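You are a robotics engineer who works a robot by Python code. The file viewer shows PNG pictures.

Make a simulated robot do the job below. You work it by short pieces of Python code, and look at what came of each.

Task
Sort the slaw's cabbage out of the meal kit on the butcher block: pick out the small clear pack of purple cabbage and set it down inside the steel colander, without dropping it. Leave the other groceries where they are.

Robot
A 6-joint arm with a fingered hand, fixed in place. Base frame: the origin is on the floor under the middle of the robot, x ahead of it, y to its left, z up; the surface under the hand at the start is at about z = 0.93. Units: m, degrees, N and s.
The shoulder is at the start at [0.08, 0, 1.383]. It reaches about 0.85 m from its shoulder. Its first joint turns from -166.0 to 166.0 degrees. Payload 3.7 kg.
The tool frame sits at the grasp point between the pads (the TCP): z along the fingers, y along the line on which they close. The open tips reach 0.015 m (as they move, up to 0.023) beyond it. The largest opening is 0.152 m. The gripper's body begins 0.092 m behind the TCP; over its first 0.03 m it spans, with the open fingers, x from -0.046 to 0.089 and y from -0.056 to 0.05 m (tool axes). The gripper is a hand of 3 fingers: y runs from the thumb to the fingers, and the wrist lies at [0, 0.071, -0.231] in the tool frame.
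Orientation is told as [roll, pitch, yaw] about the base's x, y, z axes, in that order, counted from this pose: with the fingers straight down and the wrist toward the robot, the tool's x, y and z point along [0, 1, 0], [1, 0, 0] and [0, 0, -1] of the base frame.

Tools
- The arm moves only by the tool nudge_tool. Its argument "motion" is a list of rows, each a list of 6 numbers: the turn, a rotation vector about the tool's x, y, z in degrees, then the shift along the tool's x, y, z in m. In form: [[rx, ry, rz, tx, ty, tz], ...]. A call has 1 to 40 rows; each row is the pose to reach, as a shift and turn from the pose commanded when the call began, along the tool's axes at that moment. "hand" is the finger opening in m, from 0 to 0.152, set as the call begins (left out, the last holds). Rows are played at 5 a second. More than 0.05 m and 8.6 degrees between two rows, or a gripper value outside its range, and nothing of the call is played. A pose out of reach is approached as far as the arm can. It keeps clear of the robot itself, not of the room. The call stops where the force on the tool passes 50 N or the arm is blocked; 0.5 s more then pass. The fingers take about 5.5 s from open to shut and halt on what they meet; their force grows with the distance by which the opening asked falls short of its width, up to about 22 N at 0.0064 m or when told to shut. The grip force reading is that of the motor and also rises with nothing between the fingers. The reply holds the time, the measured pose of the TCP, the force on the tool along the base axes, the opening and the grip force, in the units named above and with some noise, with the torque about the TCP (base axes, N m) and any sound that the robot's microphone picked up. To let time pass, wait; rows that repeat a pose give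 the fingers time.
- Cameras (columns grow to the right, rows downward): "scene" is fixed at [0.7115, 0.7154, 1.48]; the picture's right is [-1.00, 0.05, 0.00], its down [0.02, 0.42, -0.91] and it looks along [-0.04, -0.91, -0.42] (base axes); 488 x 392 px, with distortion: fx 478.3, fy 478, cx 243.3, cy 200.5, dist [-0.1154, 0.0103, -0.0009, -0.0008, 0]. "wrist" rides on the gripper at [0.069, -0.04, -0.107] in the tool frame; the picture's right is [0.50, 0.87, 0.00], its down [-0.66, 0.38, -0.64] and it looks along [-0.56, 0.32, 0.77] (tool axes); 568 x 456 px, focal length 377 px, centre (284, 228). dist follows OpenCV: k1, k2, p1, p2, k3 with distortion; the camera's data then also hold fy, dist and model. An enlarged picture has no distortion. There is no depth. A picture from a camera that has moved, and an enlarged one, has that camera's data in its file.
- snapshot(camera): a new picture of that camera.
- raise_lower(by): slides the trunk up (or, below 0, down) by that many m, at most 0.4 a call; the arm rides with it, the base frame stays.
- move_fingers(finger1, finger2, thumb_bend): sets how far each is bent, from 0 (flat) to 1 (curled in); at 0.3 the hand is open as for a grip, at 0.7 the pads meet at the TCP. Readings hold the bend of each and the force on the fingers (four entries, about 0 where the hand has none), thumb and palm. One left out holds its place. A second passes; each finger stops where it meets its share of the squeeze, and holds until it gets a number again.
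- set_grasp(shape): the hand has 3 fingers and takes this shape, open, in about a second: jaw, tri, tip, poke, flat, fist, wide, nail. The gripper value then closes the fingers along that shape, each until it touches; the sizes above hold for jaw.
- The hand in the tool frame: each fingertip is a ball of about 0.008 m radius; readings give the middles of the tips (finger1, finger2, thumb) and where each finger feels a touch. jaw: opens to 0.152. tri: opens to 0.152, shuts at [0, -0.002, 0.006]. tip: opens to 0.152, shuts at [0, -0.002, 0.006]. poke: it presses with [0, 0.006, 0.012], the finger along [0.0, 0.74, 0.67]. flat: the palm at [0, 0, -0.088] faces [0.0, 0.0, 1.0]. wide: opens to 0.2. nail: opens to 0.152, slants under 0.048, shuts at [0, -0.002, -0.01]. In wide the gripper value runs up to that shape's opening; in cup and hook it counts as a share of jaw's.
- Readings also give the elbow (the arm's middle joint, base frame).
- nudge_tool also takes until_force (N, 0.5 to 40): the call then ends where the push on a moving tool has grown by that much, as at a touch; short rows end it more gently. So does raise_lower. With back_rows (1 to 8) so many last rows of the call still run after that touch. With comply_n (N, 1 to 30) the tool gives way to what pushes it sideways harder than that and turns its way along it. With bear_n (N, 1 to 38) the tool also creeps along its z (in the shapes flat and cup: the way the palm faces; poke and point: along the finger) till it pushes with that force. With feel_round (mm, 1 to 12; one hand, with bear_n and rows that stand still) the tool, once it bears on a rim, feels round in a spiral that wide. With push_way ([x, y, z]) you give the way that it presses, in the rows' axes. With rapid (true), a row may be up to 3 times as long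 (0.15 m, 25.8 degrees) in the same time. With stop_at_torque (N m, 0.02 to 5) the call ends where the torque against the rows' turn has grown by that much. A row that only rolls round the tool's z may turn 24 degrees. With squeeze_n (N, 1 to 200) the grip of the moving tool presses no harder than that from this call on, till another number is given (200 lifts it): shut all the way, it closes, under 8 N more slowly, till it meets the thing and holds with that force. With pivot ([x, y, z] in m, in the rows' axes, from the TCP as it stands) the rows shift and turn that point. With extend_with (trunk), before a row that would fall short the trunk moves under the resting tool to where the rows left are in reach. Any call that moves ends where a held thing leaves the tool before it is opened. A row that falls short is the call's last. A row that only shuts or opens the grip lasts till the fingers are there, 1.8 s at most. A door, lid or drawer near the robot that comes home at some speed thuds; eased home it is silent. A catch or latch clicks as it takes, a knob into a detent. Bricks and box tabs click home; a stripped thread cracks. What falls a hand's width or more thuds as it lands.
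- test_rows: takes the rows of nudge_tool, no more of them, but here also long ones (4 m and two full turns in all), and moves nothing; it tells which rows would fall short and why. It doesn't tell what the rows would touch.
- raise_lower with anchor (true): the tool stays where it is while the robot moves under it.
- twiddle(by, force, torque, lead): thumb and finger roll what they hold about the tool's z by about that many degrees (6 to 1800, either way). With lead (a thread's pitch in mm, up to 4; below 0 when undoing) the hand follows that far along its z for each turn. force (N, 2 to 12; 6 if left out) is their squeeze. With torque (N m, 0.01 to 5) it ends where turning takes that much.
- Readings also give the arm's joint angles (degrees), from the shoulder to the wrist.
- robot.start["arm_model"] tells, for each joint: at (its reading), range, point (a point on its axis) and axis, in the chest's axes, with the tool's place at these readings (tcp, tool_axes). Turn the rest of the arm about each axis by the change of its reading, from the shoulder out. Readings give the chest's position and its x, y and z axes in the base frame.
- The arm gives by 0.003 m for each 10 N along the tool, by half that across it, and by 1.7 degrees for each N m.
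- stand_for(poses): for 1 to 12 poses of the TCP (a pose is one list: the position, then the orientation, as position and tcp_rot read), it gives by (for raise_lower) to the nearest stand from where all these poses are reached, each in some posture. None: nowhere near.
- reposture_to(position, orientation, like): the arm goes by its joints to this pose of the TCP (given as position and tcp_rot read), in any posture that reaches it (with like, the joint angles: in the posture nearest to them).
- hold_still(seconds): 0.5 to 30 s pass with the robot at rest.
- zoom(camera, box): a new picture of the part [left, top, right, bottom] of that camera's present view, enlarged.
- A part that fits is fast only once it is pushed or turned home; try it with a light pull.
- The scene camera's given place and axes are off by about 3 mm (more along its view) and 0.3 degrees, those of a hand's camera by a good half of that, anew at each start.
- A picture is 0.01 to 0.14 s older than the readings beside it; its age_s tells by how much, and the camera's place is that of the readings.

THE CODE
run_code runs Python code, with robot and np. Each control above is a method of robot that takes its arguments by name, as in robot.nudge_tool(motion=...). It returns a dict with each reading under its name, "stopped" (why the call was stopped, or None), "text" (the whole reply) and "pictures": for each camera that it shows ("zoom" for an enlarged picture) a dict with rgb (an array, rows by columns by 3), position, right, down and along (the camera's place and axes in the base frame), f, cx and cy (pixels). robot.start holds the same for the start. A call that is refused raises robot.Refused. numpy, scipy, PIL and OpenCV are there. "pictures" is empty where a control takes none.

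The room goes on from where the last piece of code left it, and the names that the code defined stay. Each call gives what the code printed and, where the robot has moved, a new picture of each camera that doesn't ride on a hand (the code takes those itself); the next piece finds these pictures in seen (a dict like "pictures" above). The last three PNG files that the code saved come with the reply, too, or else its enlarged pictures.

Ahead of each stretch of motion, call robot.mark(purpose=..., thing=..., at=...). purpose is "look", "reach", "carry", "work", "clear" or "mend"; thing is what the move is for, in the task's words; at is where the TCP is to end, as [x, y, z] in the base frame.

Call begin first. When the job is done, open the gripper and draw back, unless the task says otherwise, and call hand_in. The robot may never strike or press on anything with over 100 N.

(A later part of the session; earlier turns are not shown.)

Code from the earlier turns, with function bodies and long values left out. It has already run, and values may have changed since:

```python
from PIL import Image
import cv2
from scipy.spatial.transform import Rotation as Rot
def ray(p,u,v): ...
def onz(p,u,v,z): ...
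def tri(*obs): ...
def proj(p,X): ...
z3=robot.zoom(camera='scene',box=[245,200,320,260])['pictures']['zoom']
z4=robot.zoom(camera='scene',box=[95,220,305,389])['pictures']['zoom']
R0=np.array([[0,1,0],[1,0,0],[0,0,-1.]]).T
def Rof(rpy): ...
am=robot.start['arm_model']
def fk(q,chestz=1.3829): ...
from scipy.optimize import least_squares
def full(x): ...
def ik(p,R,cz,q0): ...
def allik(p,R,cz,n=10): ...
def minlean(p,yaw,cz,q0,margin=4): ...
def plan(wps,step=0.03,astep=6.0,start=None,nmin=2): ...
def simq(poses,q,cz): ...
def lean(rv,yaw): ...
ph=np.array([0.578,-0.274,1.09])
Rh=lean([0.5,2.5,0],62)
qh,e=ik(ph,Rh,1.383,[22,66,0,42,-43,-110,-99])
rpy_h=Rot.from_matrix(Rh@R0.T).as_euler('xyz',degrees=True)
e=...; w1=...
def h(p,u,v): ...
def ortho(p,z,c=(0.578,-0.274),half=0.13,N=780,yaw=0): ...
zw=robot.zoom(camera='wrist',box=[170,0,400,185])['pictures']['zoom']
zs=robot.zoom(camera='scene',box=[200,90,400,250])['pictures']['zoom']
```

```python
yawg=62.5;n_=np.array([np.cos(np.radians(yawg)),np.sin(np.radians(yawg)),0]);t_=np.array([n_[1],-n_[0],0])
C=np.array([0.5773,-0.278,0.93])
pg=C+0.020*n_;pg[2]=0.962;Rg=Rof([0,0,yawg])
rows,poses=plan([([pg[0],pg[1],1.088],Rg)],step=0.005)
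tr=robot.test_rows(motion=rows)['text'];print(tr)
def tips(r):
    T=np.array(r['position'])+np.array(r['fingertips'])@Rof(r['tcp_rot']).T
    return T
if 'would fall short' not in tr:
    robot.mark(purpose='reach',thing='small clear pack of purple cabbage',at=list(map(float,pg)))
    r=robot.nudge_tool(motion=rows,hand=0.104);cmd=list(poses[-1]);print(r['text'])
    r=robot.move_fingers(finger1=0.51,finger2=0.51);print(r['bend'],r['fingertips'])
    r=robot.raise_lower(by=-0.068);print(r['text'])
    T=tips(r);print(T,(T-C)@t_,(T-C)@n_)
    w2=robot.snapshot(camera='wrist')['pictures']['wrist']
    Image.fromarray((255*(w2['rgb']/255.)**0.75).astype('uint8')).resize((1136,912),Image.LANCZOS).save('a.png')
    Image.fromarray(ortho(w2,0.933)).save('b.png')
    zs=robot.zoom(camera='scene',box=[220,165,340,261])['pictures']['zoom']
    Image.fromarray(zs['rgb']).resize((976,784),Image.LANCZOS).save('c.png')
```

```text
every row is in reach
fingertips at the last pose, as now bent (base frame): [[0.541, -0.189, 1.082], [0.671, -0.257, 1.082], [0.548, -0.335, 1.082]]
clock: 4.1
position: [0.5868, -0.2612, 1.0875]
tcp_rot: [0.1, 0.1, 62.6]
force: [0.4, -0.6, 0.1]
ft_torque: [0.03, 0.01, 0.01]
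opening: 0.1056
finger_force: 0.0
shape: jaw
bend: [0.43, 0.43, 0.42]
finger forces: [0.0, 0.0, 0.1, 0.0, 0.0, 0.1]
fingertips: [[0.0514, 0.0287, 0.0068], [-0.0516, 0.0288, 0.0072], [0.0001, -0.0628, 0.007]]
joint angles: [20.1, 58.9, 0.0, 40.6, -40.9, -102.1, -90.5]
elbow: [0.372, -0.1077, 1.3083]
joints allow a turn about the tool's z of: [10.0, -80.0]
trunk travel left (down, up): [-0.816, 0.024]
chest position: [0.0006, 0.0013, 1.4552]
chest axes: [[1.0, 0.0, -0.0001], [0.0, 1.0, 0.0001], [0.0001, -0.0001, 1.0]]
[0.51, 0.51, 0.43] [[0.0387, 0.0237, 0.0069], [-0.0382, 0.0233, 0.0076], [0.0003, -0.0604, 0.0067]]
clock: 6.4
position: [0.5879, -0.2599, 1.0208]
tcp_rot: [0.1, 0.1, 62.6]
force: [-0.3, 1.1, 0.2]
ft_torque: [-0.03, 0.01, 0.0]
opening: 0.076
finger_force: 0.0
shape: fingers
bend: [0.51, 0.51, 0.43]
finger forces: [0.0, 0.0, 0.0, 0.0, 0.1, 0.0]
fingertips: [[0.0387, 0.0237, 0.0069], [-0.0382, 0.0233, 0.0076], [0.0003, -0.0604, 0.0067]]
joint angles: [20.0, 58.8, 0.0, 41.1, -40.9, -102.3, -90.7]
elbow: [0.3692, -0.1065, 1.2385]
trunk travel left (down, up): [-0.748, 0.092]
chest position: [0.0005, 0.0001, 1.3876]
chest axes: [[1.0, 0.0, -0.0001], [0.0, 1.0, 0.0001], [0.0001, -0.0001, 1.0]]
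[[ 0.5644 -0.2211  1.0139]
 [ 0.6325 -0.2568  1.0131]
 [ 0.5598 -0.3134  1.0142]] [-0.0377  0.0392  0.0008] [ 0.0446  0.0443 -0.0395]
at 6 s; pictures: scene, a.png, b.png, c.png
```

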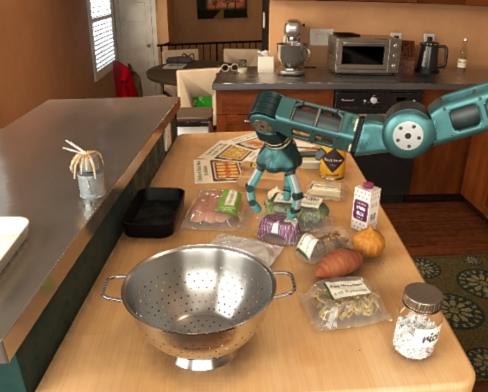

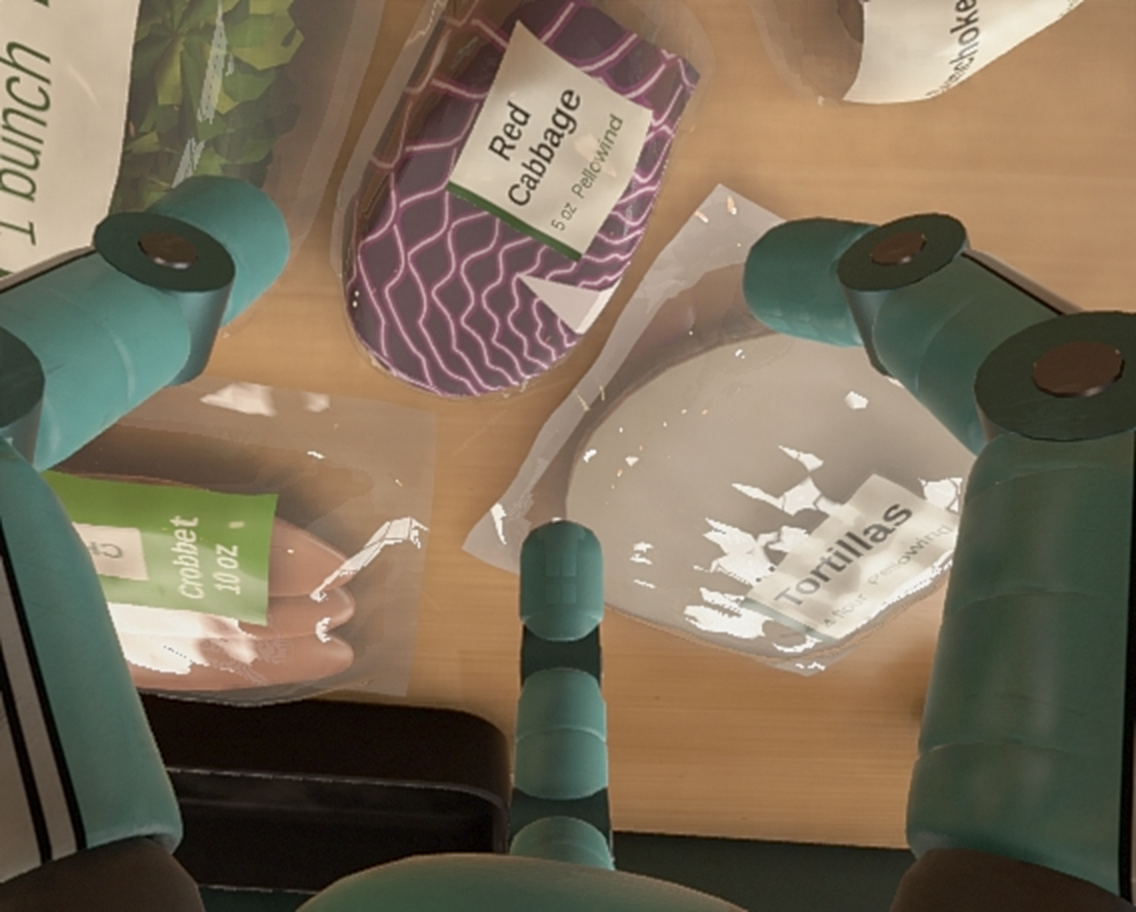

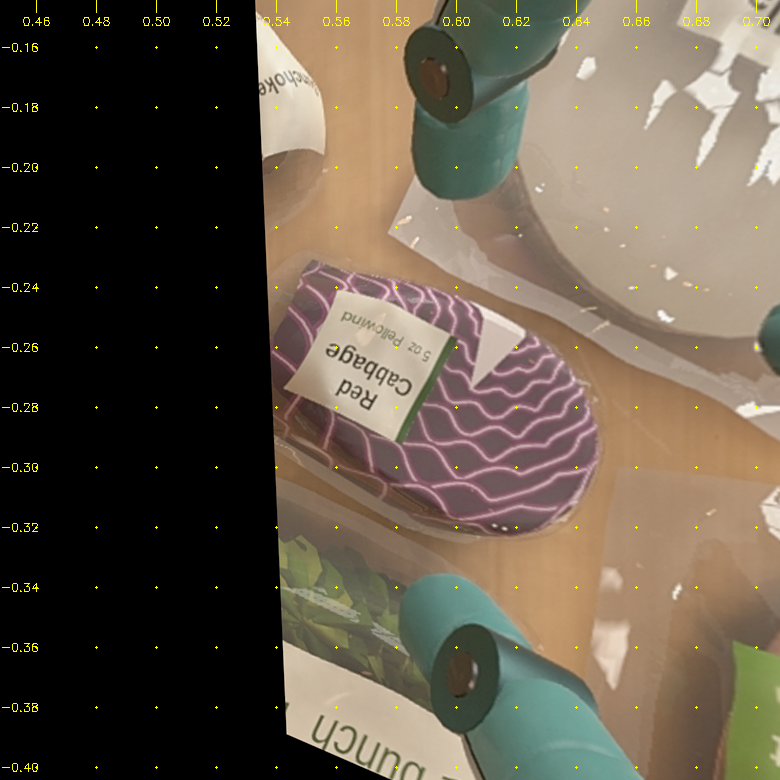

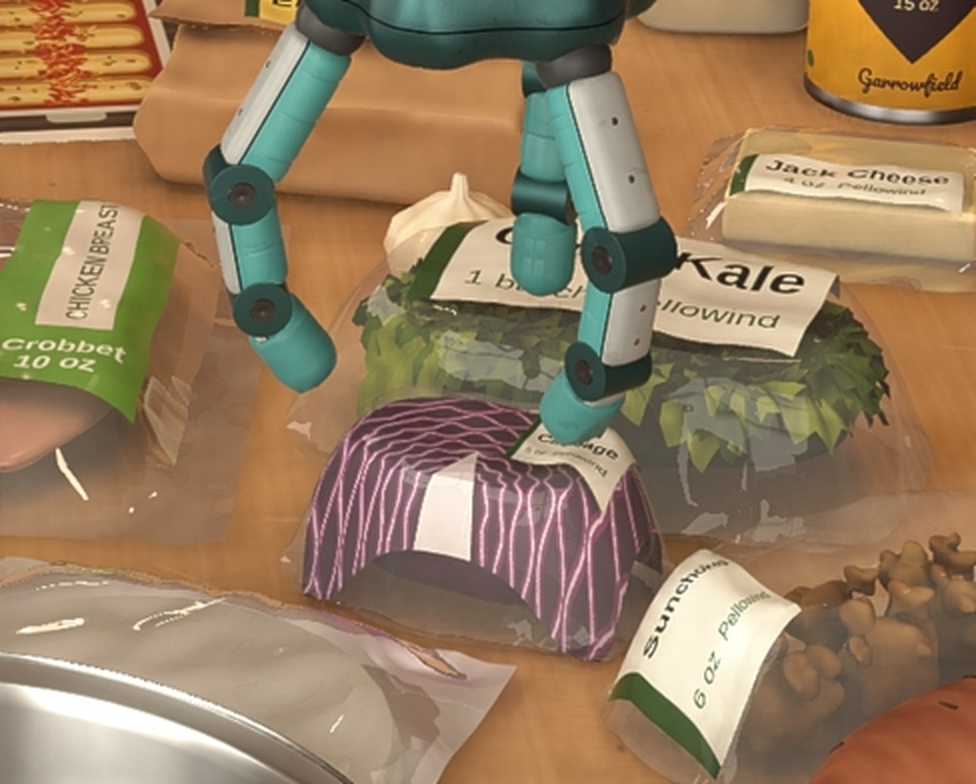

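```python
robot.mark(purpose='reach',thing='small clear pack of purple cabbage',at=[0.587,-0.260,0.955])
r=robot.raise_lower(by=-0.066,until_force=4);print(r['text'])
T=tips(r);print(T,(T-C)@t_,(T-C)@n_)
def look(box):
    w=robot.snapshot(camera='wrist')['pictures']['wrist']
    Image.fromarray((255*(w['rgb']/255.)**0.75).astype('uint8')).resize((1136,912),Image.LANCZOS).save('a.png')
    zs=robot.zoom(camera='scene',box=box)['pictures']['zoom']
    Image.fromarray(zs['rgb']).resize((976,784),Image.LANCZOS).save('c.png')
    return w,zs
w3,zs3=look([220,175,340,271])
```

```text
clock: 11.2
position: [0.5857, -0.2602, 0.9537]
tcp_rot: [0.1, 0.1, 62.6]
force: [-0.5, 0.4, 0.6]
ft_torque: [-0.04, 0.03, -0.02]
opening: 0.0758
finger_force: 0.0
shape: fingers
bend: [0.51, 0.51, 0.43]
finger forces: [0.0, 0.0, 0.0, 0.1, 0.0, 0.0]
fingertips: [[0.0387, 0.0237, 0.0069], [-0.0382, 0.0233, 0.0076], [0.0003, -0.0604, 0.0067]]
joint angles: [20.0, 58.7, 0.0, 41.0, -40.9, -102.2, -90.6]
elbow: [0.3708, -0.1047, 1.1759]
trunk travel left (down, up): [-0.682, 0.158]
chest position: [0.0004, 0.0003, 1.3222]
chest axes: [[1.0, 0.0, 0.0], [0.0, 1.0, 0.0], [0.0, 0.0, 1.0]]
[[ 0.5622 -0.2214  0.9468]
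 [ 0.6303 -0.2571  0.946 ]
 [ 0.5576 -0.3137  0.9471]] [-0.0395  0.0374 -0.001 ] [ 0.0433  0.043  -0.0407]
at 11 s; pictures: scene, a.png, c.png
```

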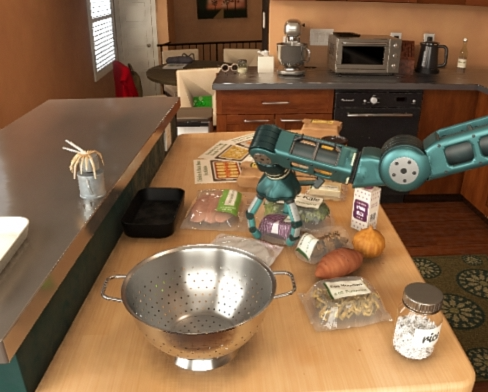

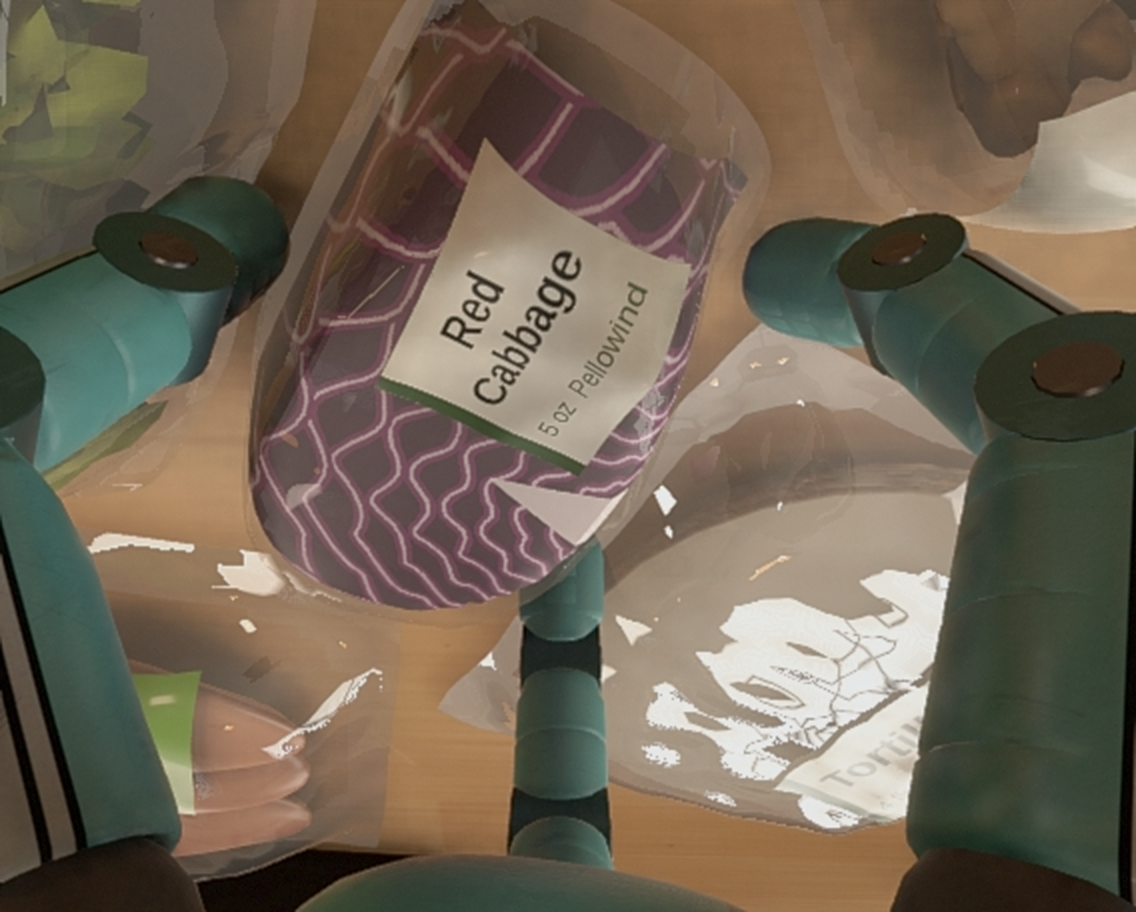

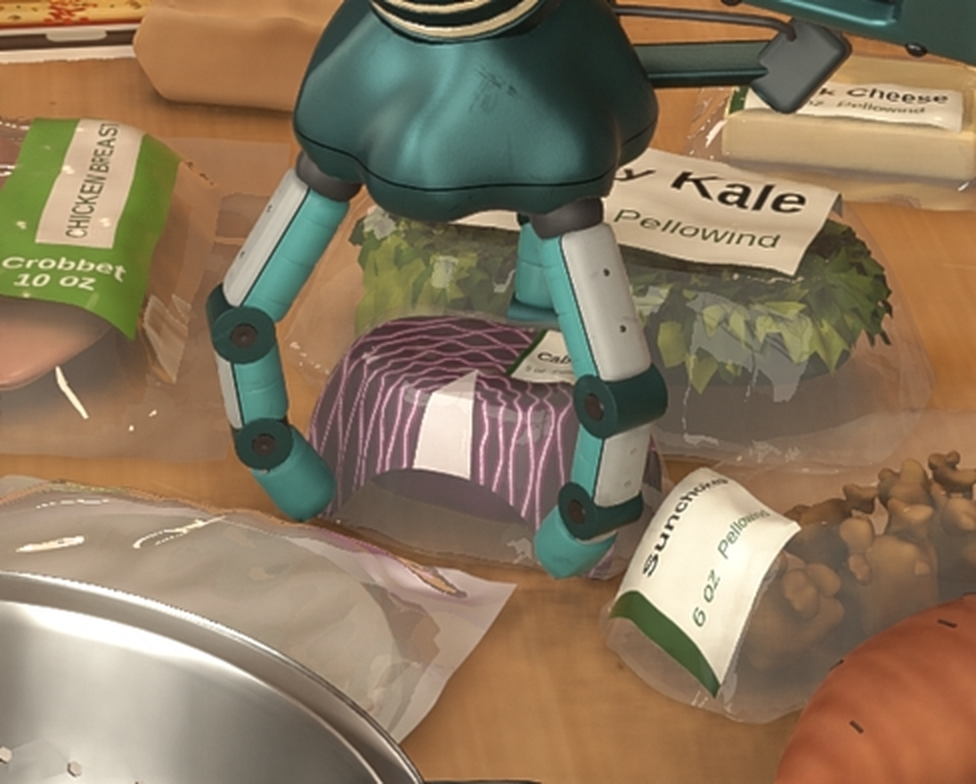

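```python
r=robot.move_fingers(finger1=0.61,finger2=0.61,thumb_bend=0.52);print(r['text'])
T=tips(r);print(T,(T-C)@t_,(T-C)@n_)
w4,zs4=look([220,175,340,271])
```

```text
clock: 12.4
position: [0.5866, -0.2601, 0.955]
tcp_rot: [0.1, 0.1, 62.6]
force: [0.0, -0.2, 2.3]
mean force: [-0.27, -0.36, 1.5]
ft_torque: [0.0, 0.05, -0.01]
opening: 0.0594
finger_force: 0.1
shape: fingers
bend: [0.55, 0.55, 0.49]
finger forces: [0.1, 0.0, 0.0, 0.1, 0.1, 0.0]
fingertips: [[0.0296, 0.0173, 0.0081], [-0.0309, 0.0181, 0.0084], [0.0001, -0.0511, 0.0068]]
joint angles: [20.0, 58.8, 0.0, 40.9, -40.9, -102.2, -90.6]
elbow: [0.369, -0.1073, 1.1774]
trunk travel left (down, up): [-0.682, 0.158]
chest position: [0.0001, 0.0001, 1.3222]
chest axes: [[1.0, -0.0001, 0.0003], [0.0001, 1.0, 0.0001], [-0.0003, -0.0001, 1.0]]
[[ 0.5683 -0.2311  0.9469]
 [ 0.6223 -0.2583  0.9465]
 [ 0.563  -0.3054  0.9483]] [-0.0297  0.0308 -0.    ] [ 0.0374  0.0383 -0.0309]
at 13 s; pictures: scene, a.png, c.png
```

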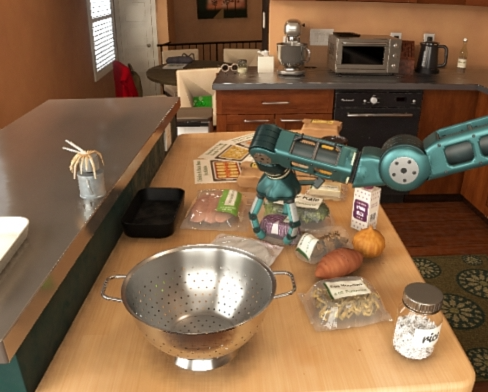

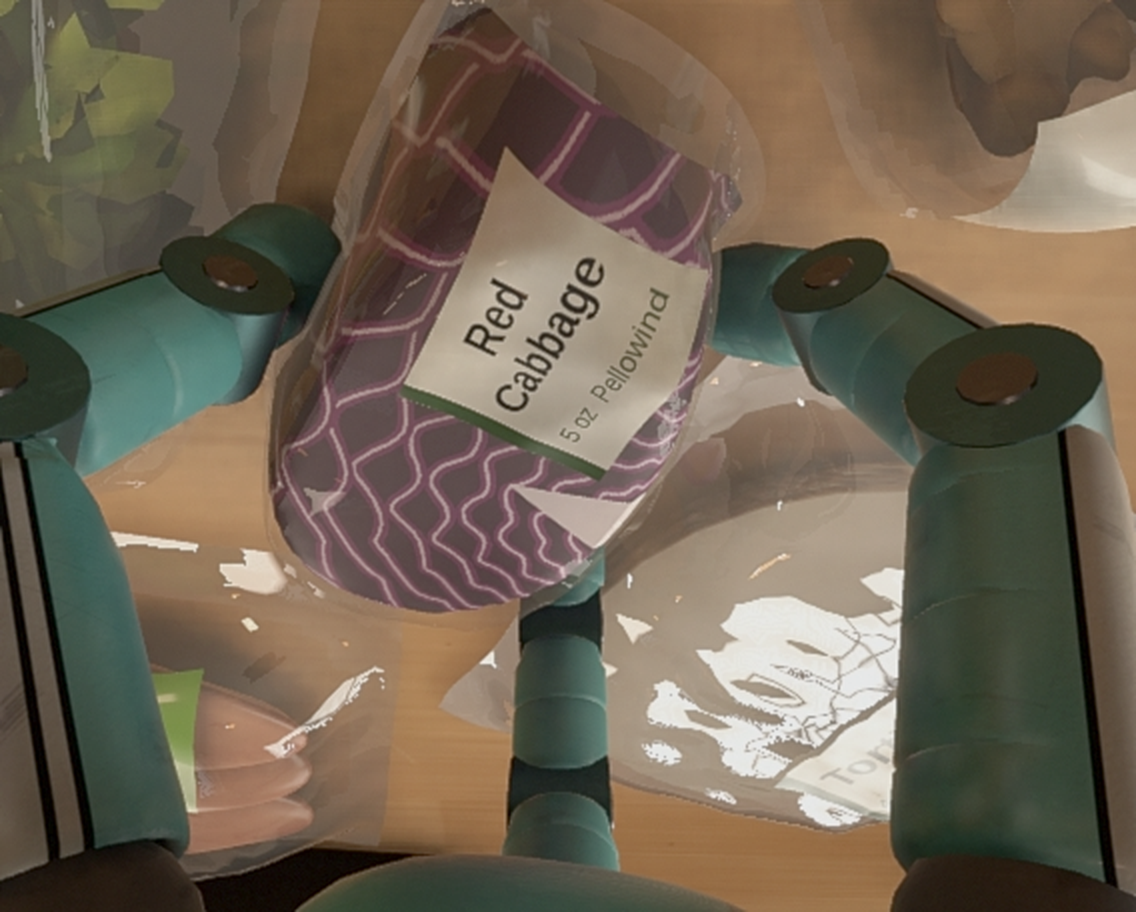

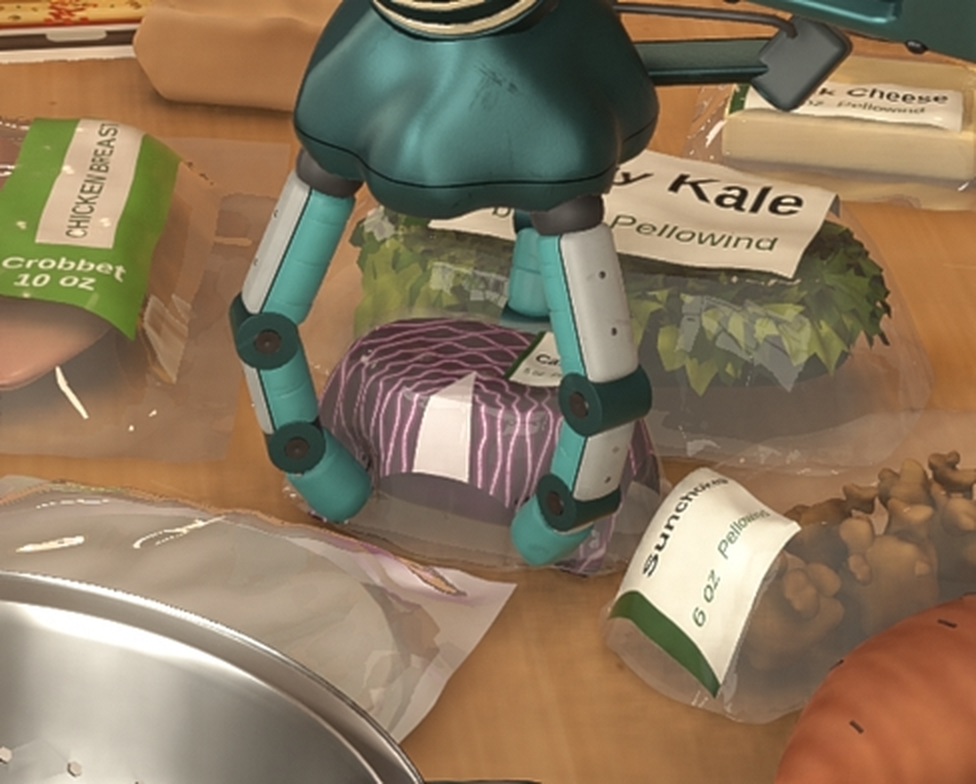

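```python
r=robot.hold_still(seconds=0.5);print(r['text'])
T=tips(r);print(T,(T-C)@t_,(T-C)@n_)
w5,zs5=look([220,175,340,271])
```

```text
clock: 13.3
position: [0.5865, -0.2601, 0.9547]
tcp_rot: [0.1, 0.1, 62.6]
force: [-0.6, -1.1, 2.2]
mean force: [-0.2, -0.95, 2.29]
ft_torque: [-0.02, 0.0, -0.02]
opening: 0.0591
finger_force: 0.0
shape: fingers
bend: [0.56, 0.55, 0.49]
finger forces: [0.0, 0.0, 0.1, 0.0, 0.1, 0.0]
fingertips: [[0.0296, 0.0173, 0.0081], [-0.0301, 0.0166, 0.0078], [0.0004, -0.0498, 0.0073]]
joint angles: [20.0, 58.8, 0.0, 40.9, -40.9, -102.2, -90.6]
elbow: [0.3705, -0.1052, 1.1776]
trunk travel left (down, up): [-0.682, 0.158]
chest position: [0.0002, 0.0001, 1.3222]
chest axes: [[1.0, 0.0, 0.0002], [0.0, 1.0, 0.0001], [-0.0002, -0.0001, 1.0]]
[[ 0.5682 -0.2311  0.9466]
 [ 0.6208 -0.2592  0.9468]
 [ 0.5632 -0.3041  0.9475]] [-0.0297  0.03   -0.0004] [ 0.0374  0.0368 -0.0297]
at 13 s; pictures: scene, a.png, c.png
```

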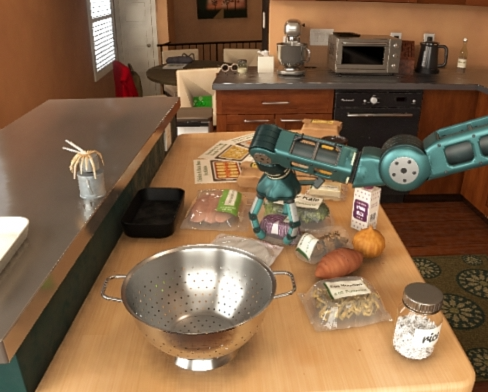

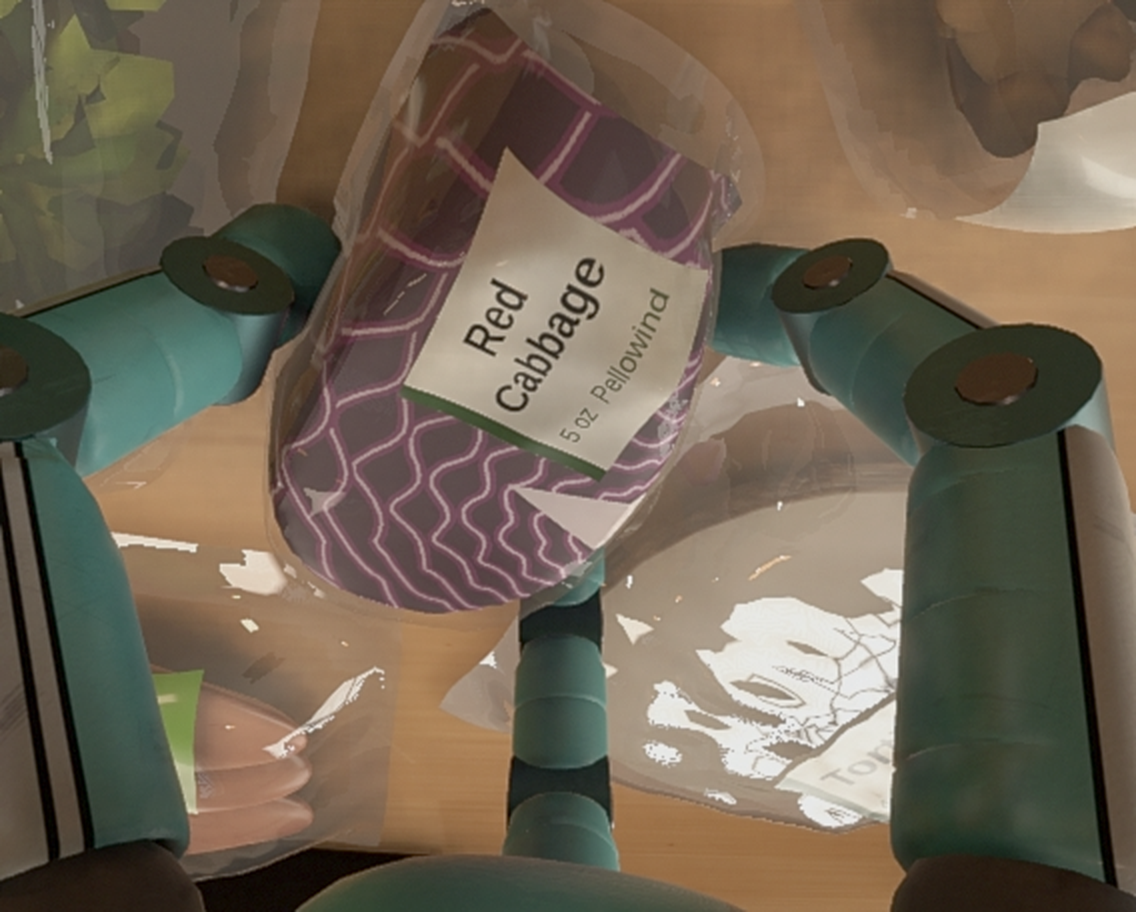

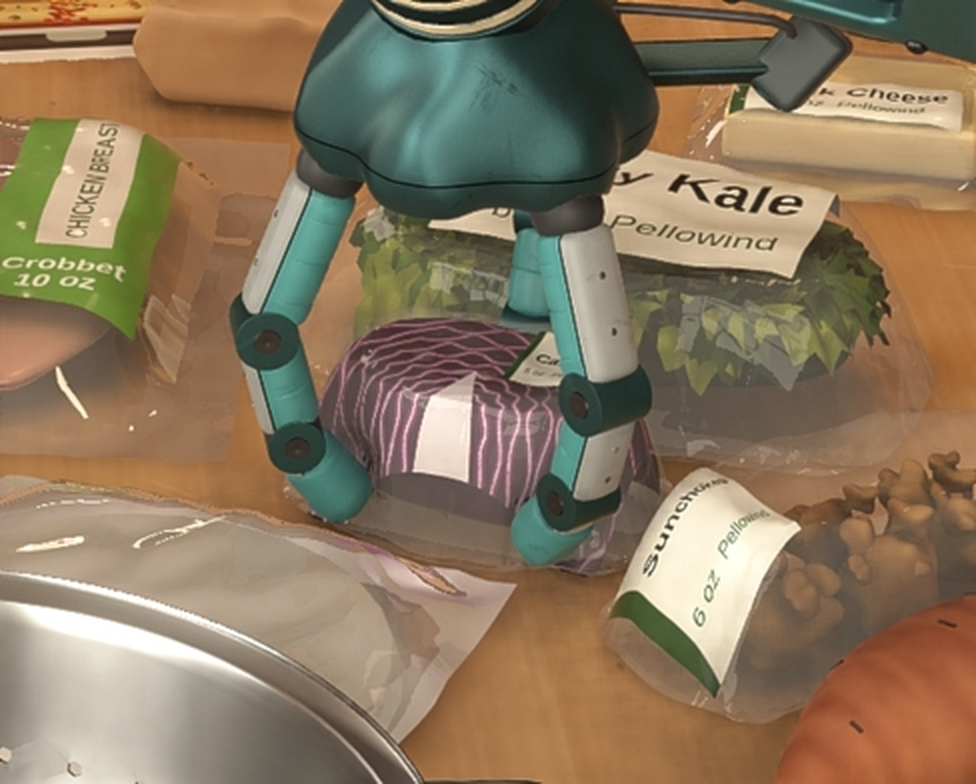

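```python
cmd=[np.array([pg[0],pg[1],0.9542]),Rg.copy()]
robot.mark(purpose='carry',thing='small clear pack of purple cabbage',at=[0.587,-0.260,0.974])
rows,poses=plan([([pg[0],pg[1],0.974],Rg)],step=0.006)
r=robot.nudge_tool(motion=rows);cmd=list(poses[-1]);print(r['text'])
w6,zs6=look([220,175,340,271])
```

```text
clock: 14.6
position: [0.5872, -0.2593, 0.9732]
tcp_rot: [0.1, 0.0, 62.6]
force: [0.1, 0.0, -1.8]
ft_torque: [0.02, -0.03, -0.01]
opening: 0.0581
finger_force: 0.2
shape: fingers
bend: [0.56, 0.56, 0.49]
finger forces: [0.0, 0.0, 0.0, 0.0, 0.1, 0.0]
fingertips: [[0.0296, 0.0173, 0.0081], [-0.0301, 0.0166, 0.0078], [0.0001, -0.0486, 0.0065]]
joint angles: [20.0, 59.3, 0.0, 43.9, -41.4, -104.8, -92.9]
elbow: [0.3713, -0.1101, 1.1779]
joints allow a turn about the tool's z of: [10.0, -80.0]
trunk travel left (down, up): [-0.682, 0.158]
chest position: [0.0007, -0.0, 1.3222]
chest axes: [[1.0, 0.0, -0.0003], [0.0, 1.0, 0.0002], [0.0003, -0.0002, 1.0]]
at 17 s; pictures: scene, a.png, c.png
```

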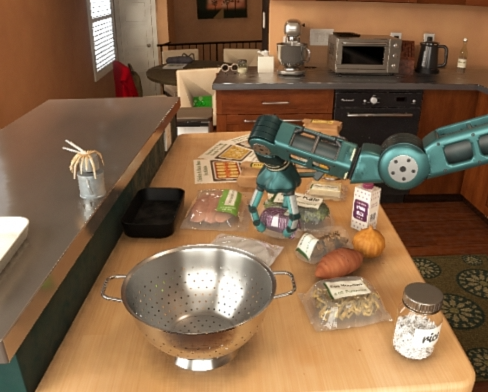

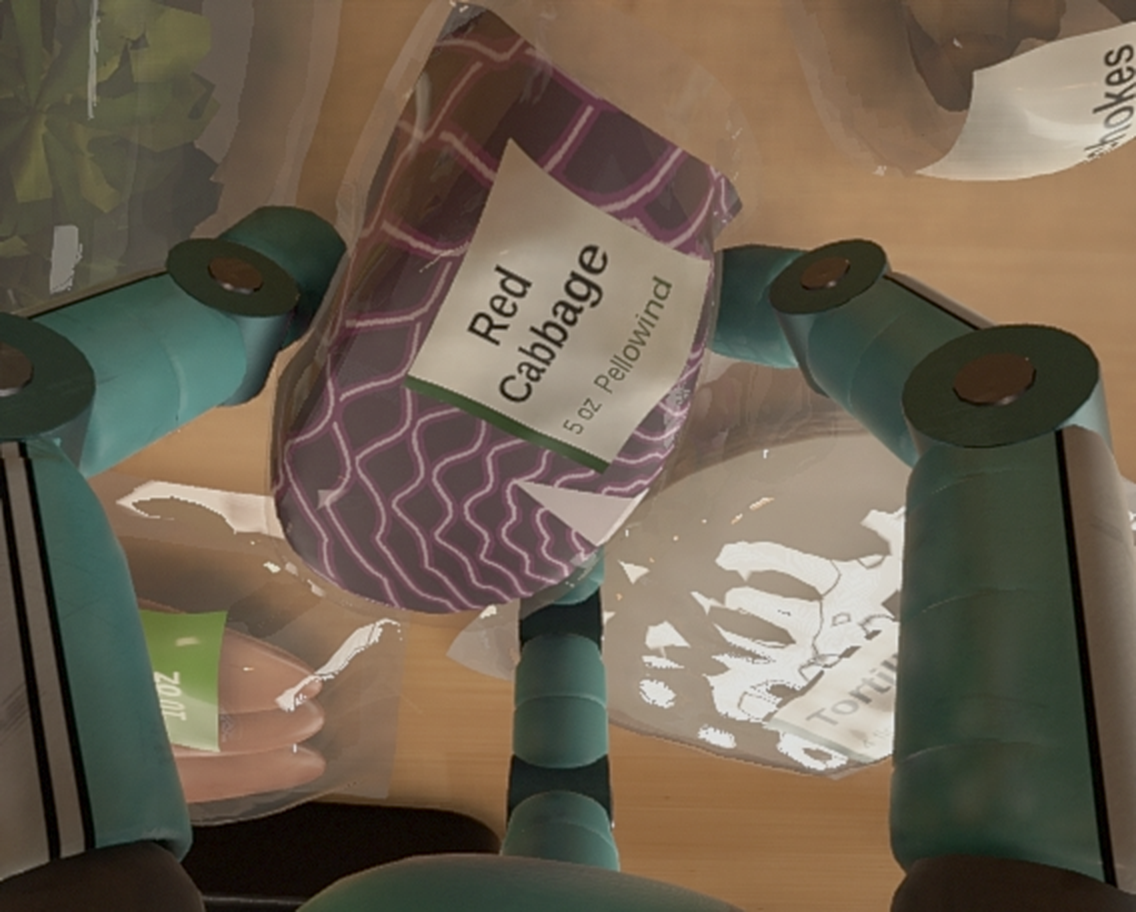

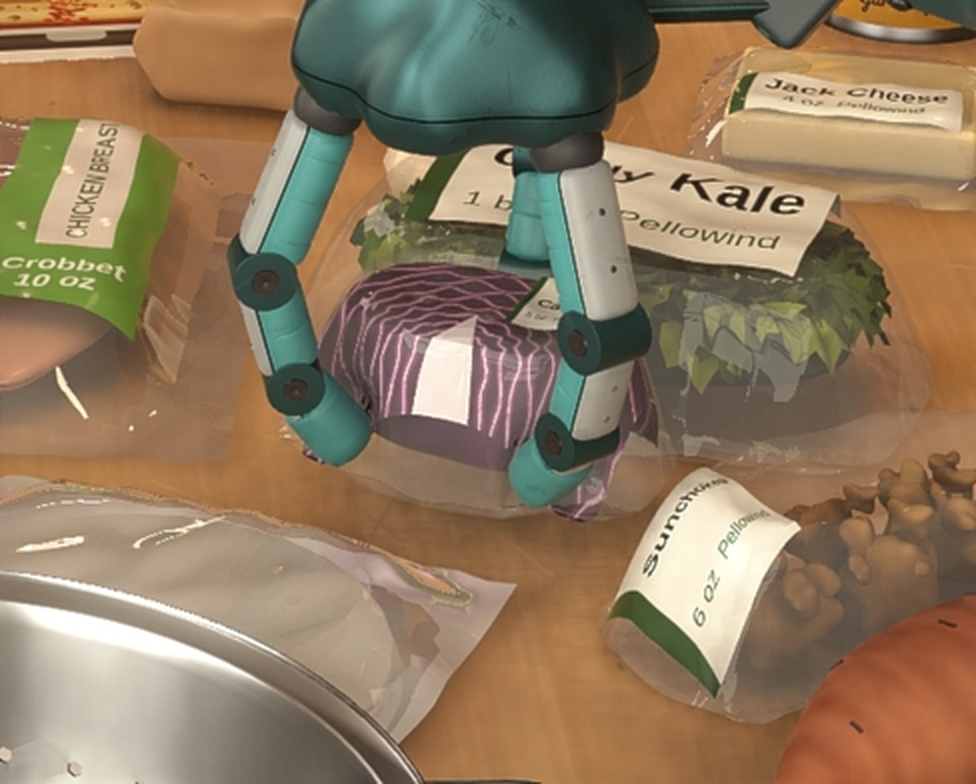

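```python
pts=[(135,325),(838,285),(520,110),(470,518),(200,450),(760,427),(250,177),(750,161),(330,502),(620,496)]
def fr(x):
    return [np.linalg.norm(onz(*h(z4,u,v),zr)[:2]-x[:2])-x[2] for u,v in pts]
for zr in (1.045,1.05,1.055,1.06):
    s=least_squares(fr,[.75,.1,.12]);print(zr,s.x,np.abs(s.fun).max())
pts=[(340,615),(380,662),(490,688),(600,667),(650,630),(667,592)];zr=0.93
s=least_squares(fr,[.75,.1,.06]);print('foot',s.x,np.abs(s.fun).max())
pts=[(368,495),(420,455),(520,433),(600,448),(640,480)]
for zr in (0.94,0.95,0.96):
    s=least_squares(fr,[.75,.1,.05]);print('floor',zr,s.x,np.abs(s.fun).max())
CC=np.array([0.750,0.093,0.952])
Rp=lean([1.5,-7,0],152)
off=np.array([0,-0.017,0.026])   # pack's bottom middle in the tool frame
pp=CC-Rp@off;print('place',pp)
wps=[([pg[0]+.002,pg[1]+.004,1.02],lean([0,0,0],64)),([0.625,-0.19,1.10],lean([0,0,0],85)),([0.685,-0.06,1.135],lean([0.5,-2.5,0],118)),([pp[0],pp[1],1.115],Rp)]
rows,poses=plan(wps,step=0.025,astep=5.5)
q=simq(poses,r['joint angles'],1.3222)
print(len(rows),robot.test_rows(motion=rows)['text'])
rows2,poses2=plan(wps+[(pp-[0,0,0.008],Rp)],step=0.03)
print(robot.test_rows(motion=rows2)['text'])
print(ik(pp,Rp,1.3222,q))
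```

```text
1.045 [0.752  0.0771 0.1235] 0.001866489119333889
1.05 [0.7515 0.0845 0.122 ] 0.0018450370168921204
1.055 [0.751  0.0918 0.1206] 0.0018235820588401452
1.06 [0.7506 0.0992 0.1192] 0.0018021274385758568
foot [0.7511 0.091  0.0631] 0.0013570012183304545
floor 0.94 [0.7506 0.0844 0.0575] 0.0007816111388705832
floor 0.95 [0.7499 0.0961 0.0564] 0.000767136607897484
floor 0.96 [0.7491 0.1078 0.0554] 0.0007526627729576782
place [0.7319 0.1003 0.9762]
[ 0.5867 -0.26    0.9844] [  20.   59.    0.   46.  -42. -106.  -95.] 0.0
[ 0.5871 -0.2592  0.997 ] [  20.   60.    0.   48.  -42. -108.  -96.] 0.0
[ 0.5879 -0.2576  1.0109] [  20.   61.    0.   49.  -43. -109.  -98.] 0.0
[ 0.5891 -0.2552  1.0251] [  20.   61.    0.   51.  -43. -111. -100.] 0.0
[ 0.5924 -0.2492  1.0406] [  19.   62.    0.   53.  -44. -112. -103.] 0.0
[ 0.5983 -0.2388  1.0571] [  18.   63.    0.   54.  -44. -112. -107.] 0.0
[ 0.6062 -0.2248  1.0734] [  16.   64.    0.   56.  -44. -112. -111.] 0.0
[ 0.6152 -0.2084  1.088 ] [  14.   65.    0.   57.  -44. -112. -114.] 0.0
[ 0.6242 -0.1915  1.0992] [  12.   66.    0.   58.  -43. -111. -118.] 0.0
[ 0.633  -0.1743  1.1075] [  11.   66.    0.   58.  -42. -110. -120.] 0.0
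[ 0.6427 -0.1551  1.1155] [   9.   67.    0.   59.  -41. -109. -123.] 0.0
[ 0.653  -0.1343  1.1227] [   7.   68.    0.   59.  -40. -107. -125.] 0.0
[ 0.6632 -0.1125  1.1286] [   5.   68.    0.   59.  -39. -106. -128.] 0.0
[ 0.673  -0.0903  1.1327] [   3.   69.    0.   59.  -37. -104. -130.] 0.0
[ 0.6819 -0.0684  1.1348] [   1.   69.    0.   58.  -35. -102. -132.] 0.0
[ 0.6896 -0.0472  1.1349] [  -1.   69.    0.   58.  -34. -100. -133.] 0.0
[ 0.6968 -0.0264  1.1345] [  -3.   69.    0.   58.  -33.  -98. -135.] 0.0
[ 0.7034 -0.0061  1.1335] [  -5.   69.    0.   57.  -31.  -96. -136.] 0.0
[0.7094 0.0133 1.1319] [  -6.   69.    0.   56.  -30.  -93. -138.] 0.0
[0.7148 0.0318 1.1298] [  -8.   69.    0.   56.  -29.  -91. -139.] 0.0
[0.7195 0.049  1.1271] [  -9.   69.    0.   55.  -28.  -89. -140.] 0.0
[0.7236 0.0647 1.1241] [ -10.   69.    0.   54.  -27.  -87. -141.] 0.0
[0.727  0.0786 1.121 ] [ -11.   69.    0.   53.  -26.  -85. -142.] 0.0
[0.7298 0.0906 1.1178] [ -12.   69.    0.   52.  -26.  -83. -142.] 0.0
[0.7319 0.1003 1.115 ] [ -13.   69.    0.   51.  -25.  -82. -143.] 0.0
25 every row is in reach
fingertips at the last pose, as now bent (base frame): [[0.704, 0.082, 1.103], [0.732, 0.135, 1.108], [0.776, 0.078, 1.113]]
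every row is in reach
fingertips at the last pose, as now bent (base frame): [[0.704, 0.082, 0.956], [0.732, 0.135, 0.961], [0.776, 0.078, 0.966]]
(array([ -12.8083,   59.3993,    0.    ,   42.46  ,  -27.6784,  -65.0326, -134.09  ]), np.float64(1.0624592544656148e-10))
at 22 s; pictures: scene
```

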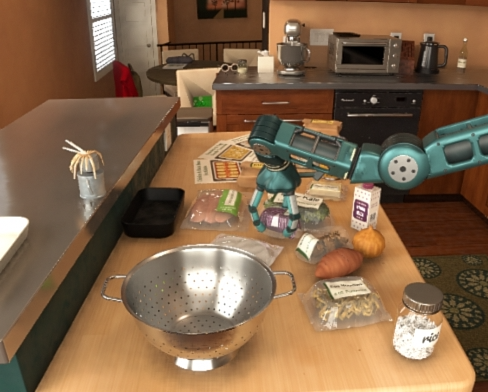

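```python
CC=np.array([0.7505,0.091,0.946])
Rp=lean([1,-4.5,0],150)
pp=CC-Rp@off;print('place',pp)
print(ik(pp,Rp,1.3222,q))
wps=[([pg[0]+.002,pg[1]+.004,1.02],lean([0,0,0],65)),([0.625,-0.19,1.098],lean([0,0,0],88)),([0.685,-0.06,1.13],lean([0.5,-2,0],120)),([pp[0],pp[1],1.105],Rp)]
rows,poses=plan(wps,step=0.025,astep=5.5)
rows2,poses2=plan(wps+[(pp-[0,0,0.008],Rp)],step=0.03)
t1=robot.test_rows(motion=rows)['text'];t2=robot.test_rows(motion=rows2)['text'];print(t1,t2)
if 'short' not in t1+t2:
    robot.mark(purpose='carry',thing='small clear pack of purple cabbage',at=list(map(float,pp)))
    r=robot.nudge_tool(motion=rows);cmd=list(poses[-1]);print(r['text'])
    w7,zs7=look([90,130,330,323])
```

```text
place [0.7338 0.0991 0.9709]
(array([ -12.8016,   65.1317,    0.    ,   29.4515,  -29.7067,  -61.8428, -129.5915]), np.float64(1.4427170561670851e-08))
every row is in reach
fingertips at the last pose, as now bent (base frame): [[0.705, 0.082, 1.094], [0.735, 0.134, 1.098], [0.777, 0.075, 1.101]] every row is in reach
fingertips at the last pose, as now bent (base frame): [[0.705, 0.082, 0.952], [0.735, 0.134, 0.956], [0.777, 0.075, 0.959]]
clock: 27.9
position: [0.7335, 0.0994, 1.1051]
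tcp_rot: [-3.4, 3.4, 149.9]
force: [-0.5, 0.5, -2.4]
ft_torque: [0.02, 0.03, -0.02]
opening: 0.0573
finger_force: 0.0
shape: fingers
bend: [0.56, 0.56, 0.49]
finger forces: [0.0, 0.0, 0.0, 0.0, 0.0, 0.0]
fingertips: [[0.0292, 0.0172, 0.0081], [-0.0301, 0.0166, 0.0078], [0.0001, -0.0486, 0.0065]]
joint angles: [-12.8, 72.3, 0.0, 42.6, -26.2, -79.6, -139.5]
elbow: [0.4078, 0.0736, 1.252]
joints allow a turn about the tool's z of: [10.0, -30.0]
trunk travel left (down, up): [-0.682, 0.158]
chest position: [0.0008, 0.0001, 1.3222]
chest axes: [[1.0, 0.0, -0.0003], [0.0, 1.0, 0.0001], [0.0003, -0.0001, 1.0]]
at 28 s; pictures: scene, a.png, c.png
```

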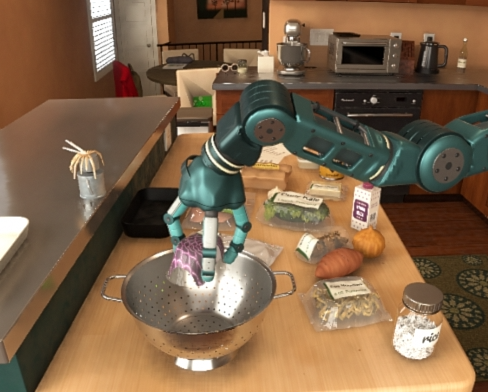

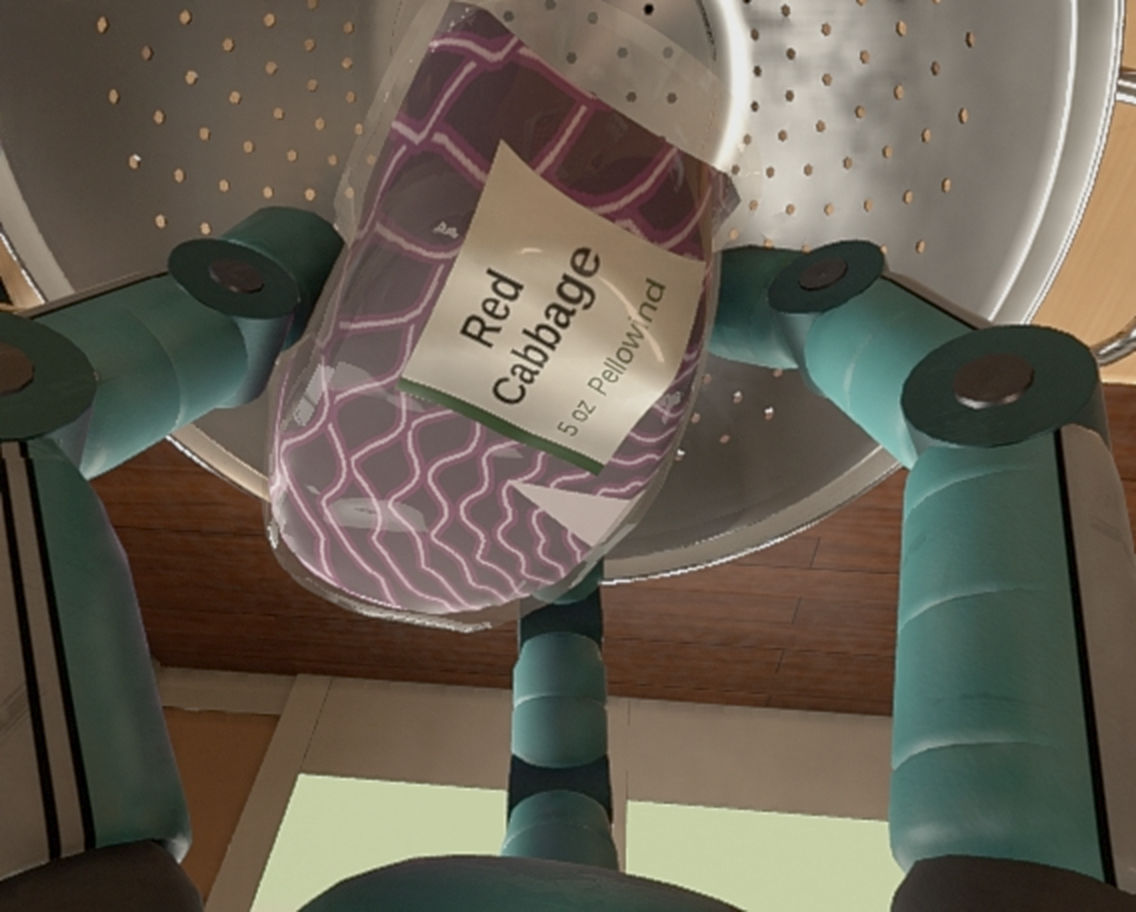

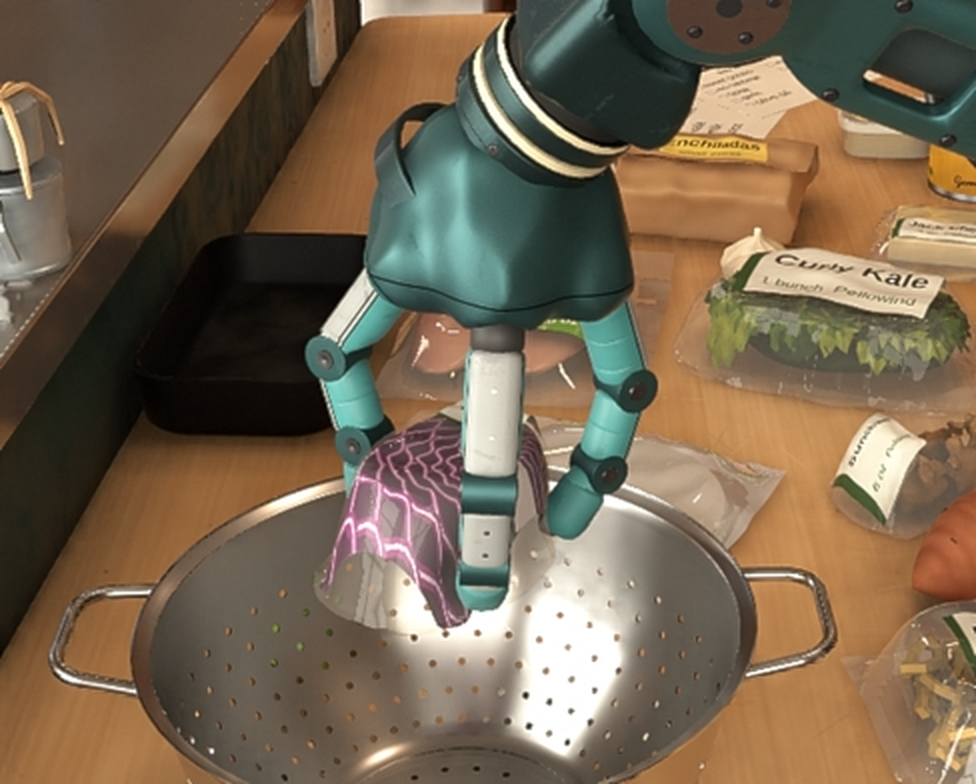

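```python
pts=[(0,235),(45,305),(175,443),(265,502),(610,584),(760,548),(880,488),(1050,300),(1100,190),(1122,40)];zr=1.055
s=least_squares(lambda x:[np.linalg.norm(onz(*h(w7,u,v),zr)[:2]-x[:2])-x[2] for u,v in pts],[.75,.1,.12]);print(s.x,np.abs(s.fun).max())
if np.linalg.norm(s.x[:2]-CC[:2])<0.008:
    pp[:2]+=0.6*(s.x[:2]-CC[:2])
    robot.mark(purpose='carry',thing='small clear pack of purple cabbage',at=list(map(float,pp)))
    rows,poses=plan([([pp[0],pp[1],0.990],Rp)],step=0.018)
    r=robot.nudge_tool(motion=rows);cmd=list(poses[-1]);print(r['position'],r['force'],r['stopped'])
    if r['stopped'] is None and r['force'][2]<0.5:
        rows,poses=plan([([pp[0],pp[1],0.967],Rp)],step=0.003)
        r=robot.nudge_tool(motion=rows,until_force=2.5);print(r['text'])
    w8,zs8=look([90,190,330,383])
```

```text
[0.7502 0.0915 0.119 ] 0.001149560949498668
[0.7338, 0.1007, 0.989] [0.8, 0.5, -2.3] None
clock: 32.2
position: [0.7322, 0.1, 0.9779]
tcp_rot: [-3.2, 3.4, 149.9]
force: [0.1, 1.4, 1.0]
ft_torque: [-0.09, 0.08, 0.0]
opening: 0.0566
finger_force: 0.1
shape: fingers
bend: [0.57, 0.56, 0.49]
finger forces: [0.0, 0.1, 0.0, 0.0, 0.0, 0.0]
fingertips: [[0.0292, 0.0172, 0.0081], [-0.0301, 0.0166, 0.0078], [0.0001, -0.0486, 0.0065]]
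joint angles: [-12.9, 65.3, 0.0, 30.7, -29.4, -63.0, -130.2]
elbow: [0.3957, 0.0755, 1.2138]
joints allow a turn about the tool's z of: [0.0, -30.0]
trunk travel left (down, up): [-0.683, 0.157]
chest position: [0.0002, 0.0003, 1.3222]
chest axes: [[1.0, 0.0, 0.0002], [0.0, 1.0, -0.0001], [-0.0002, 0.0001, 1.0]]
stopped in row 7: the force on the tool changed by as much as was asked; the commanded pose now lies on the row's line, as far along as the tool got
at 32 s; pictures: scene, a.png, c.png
```

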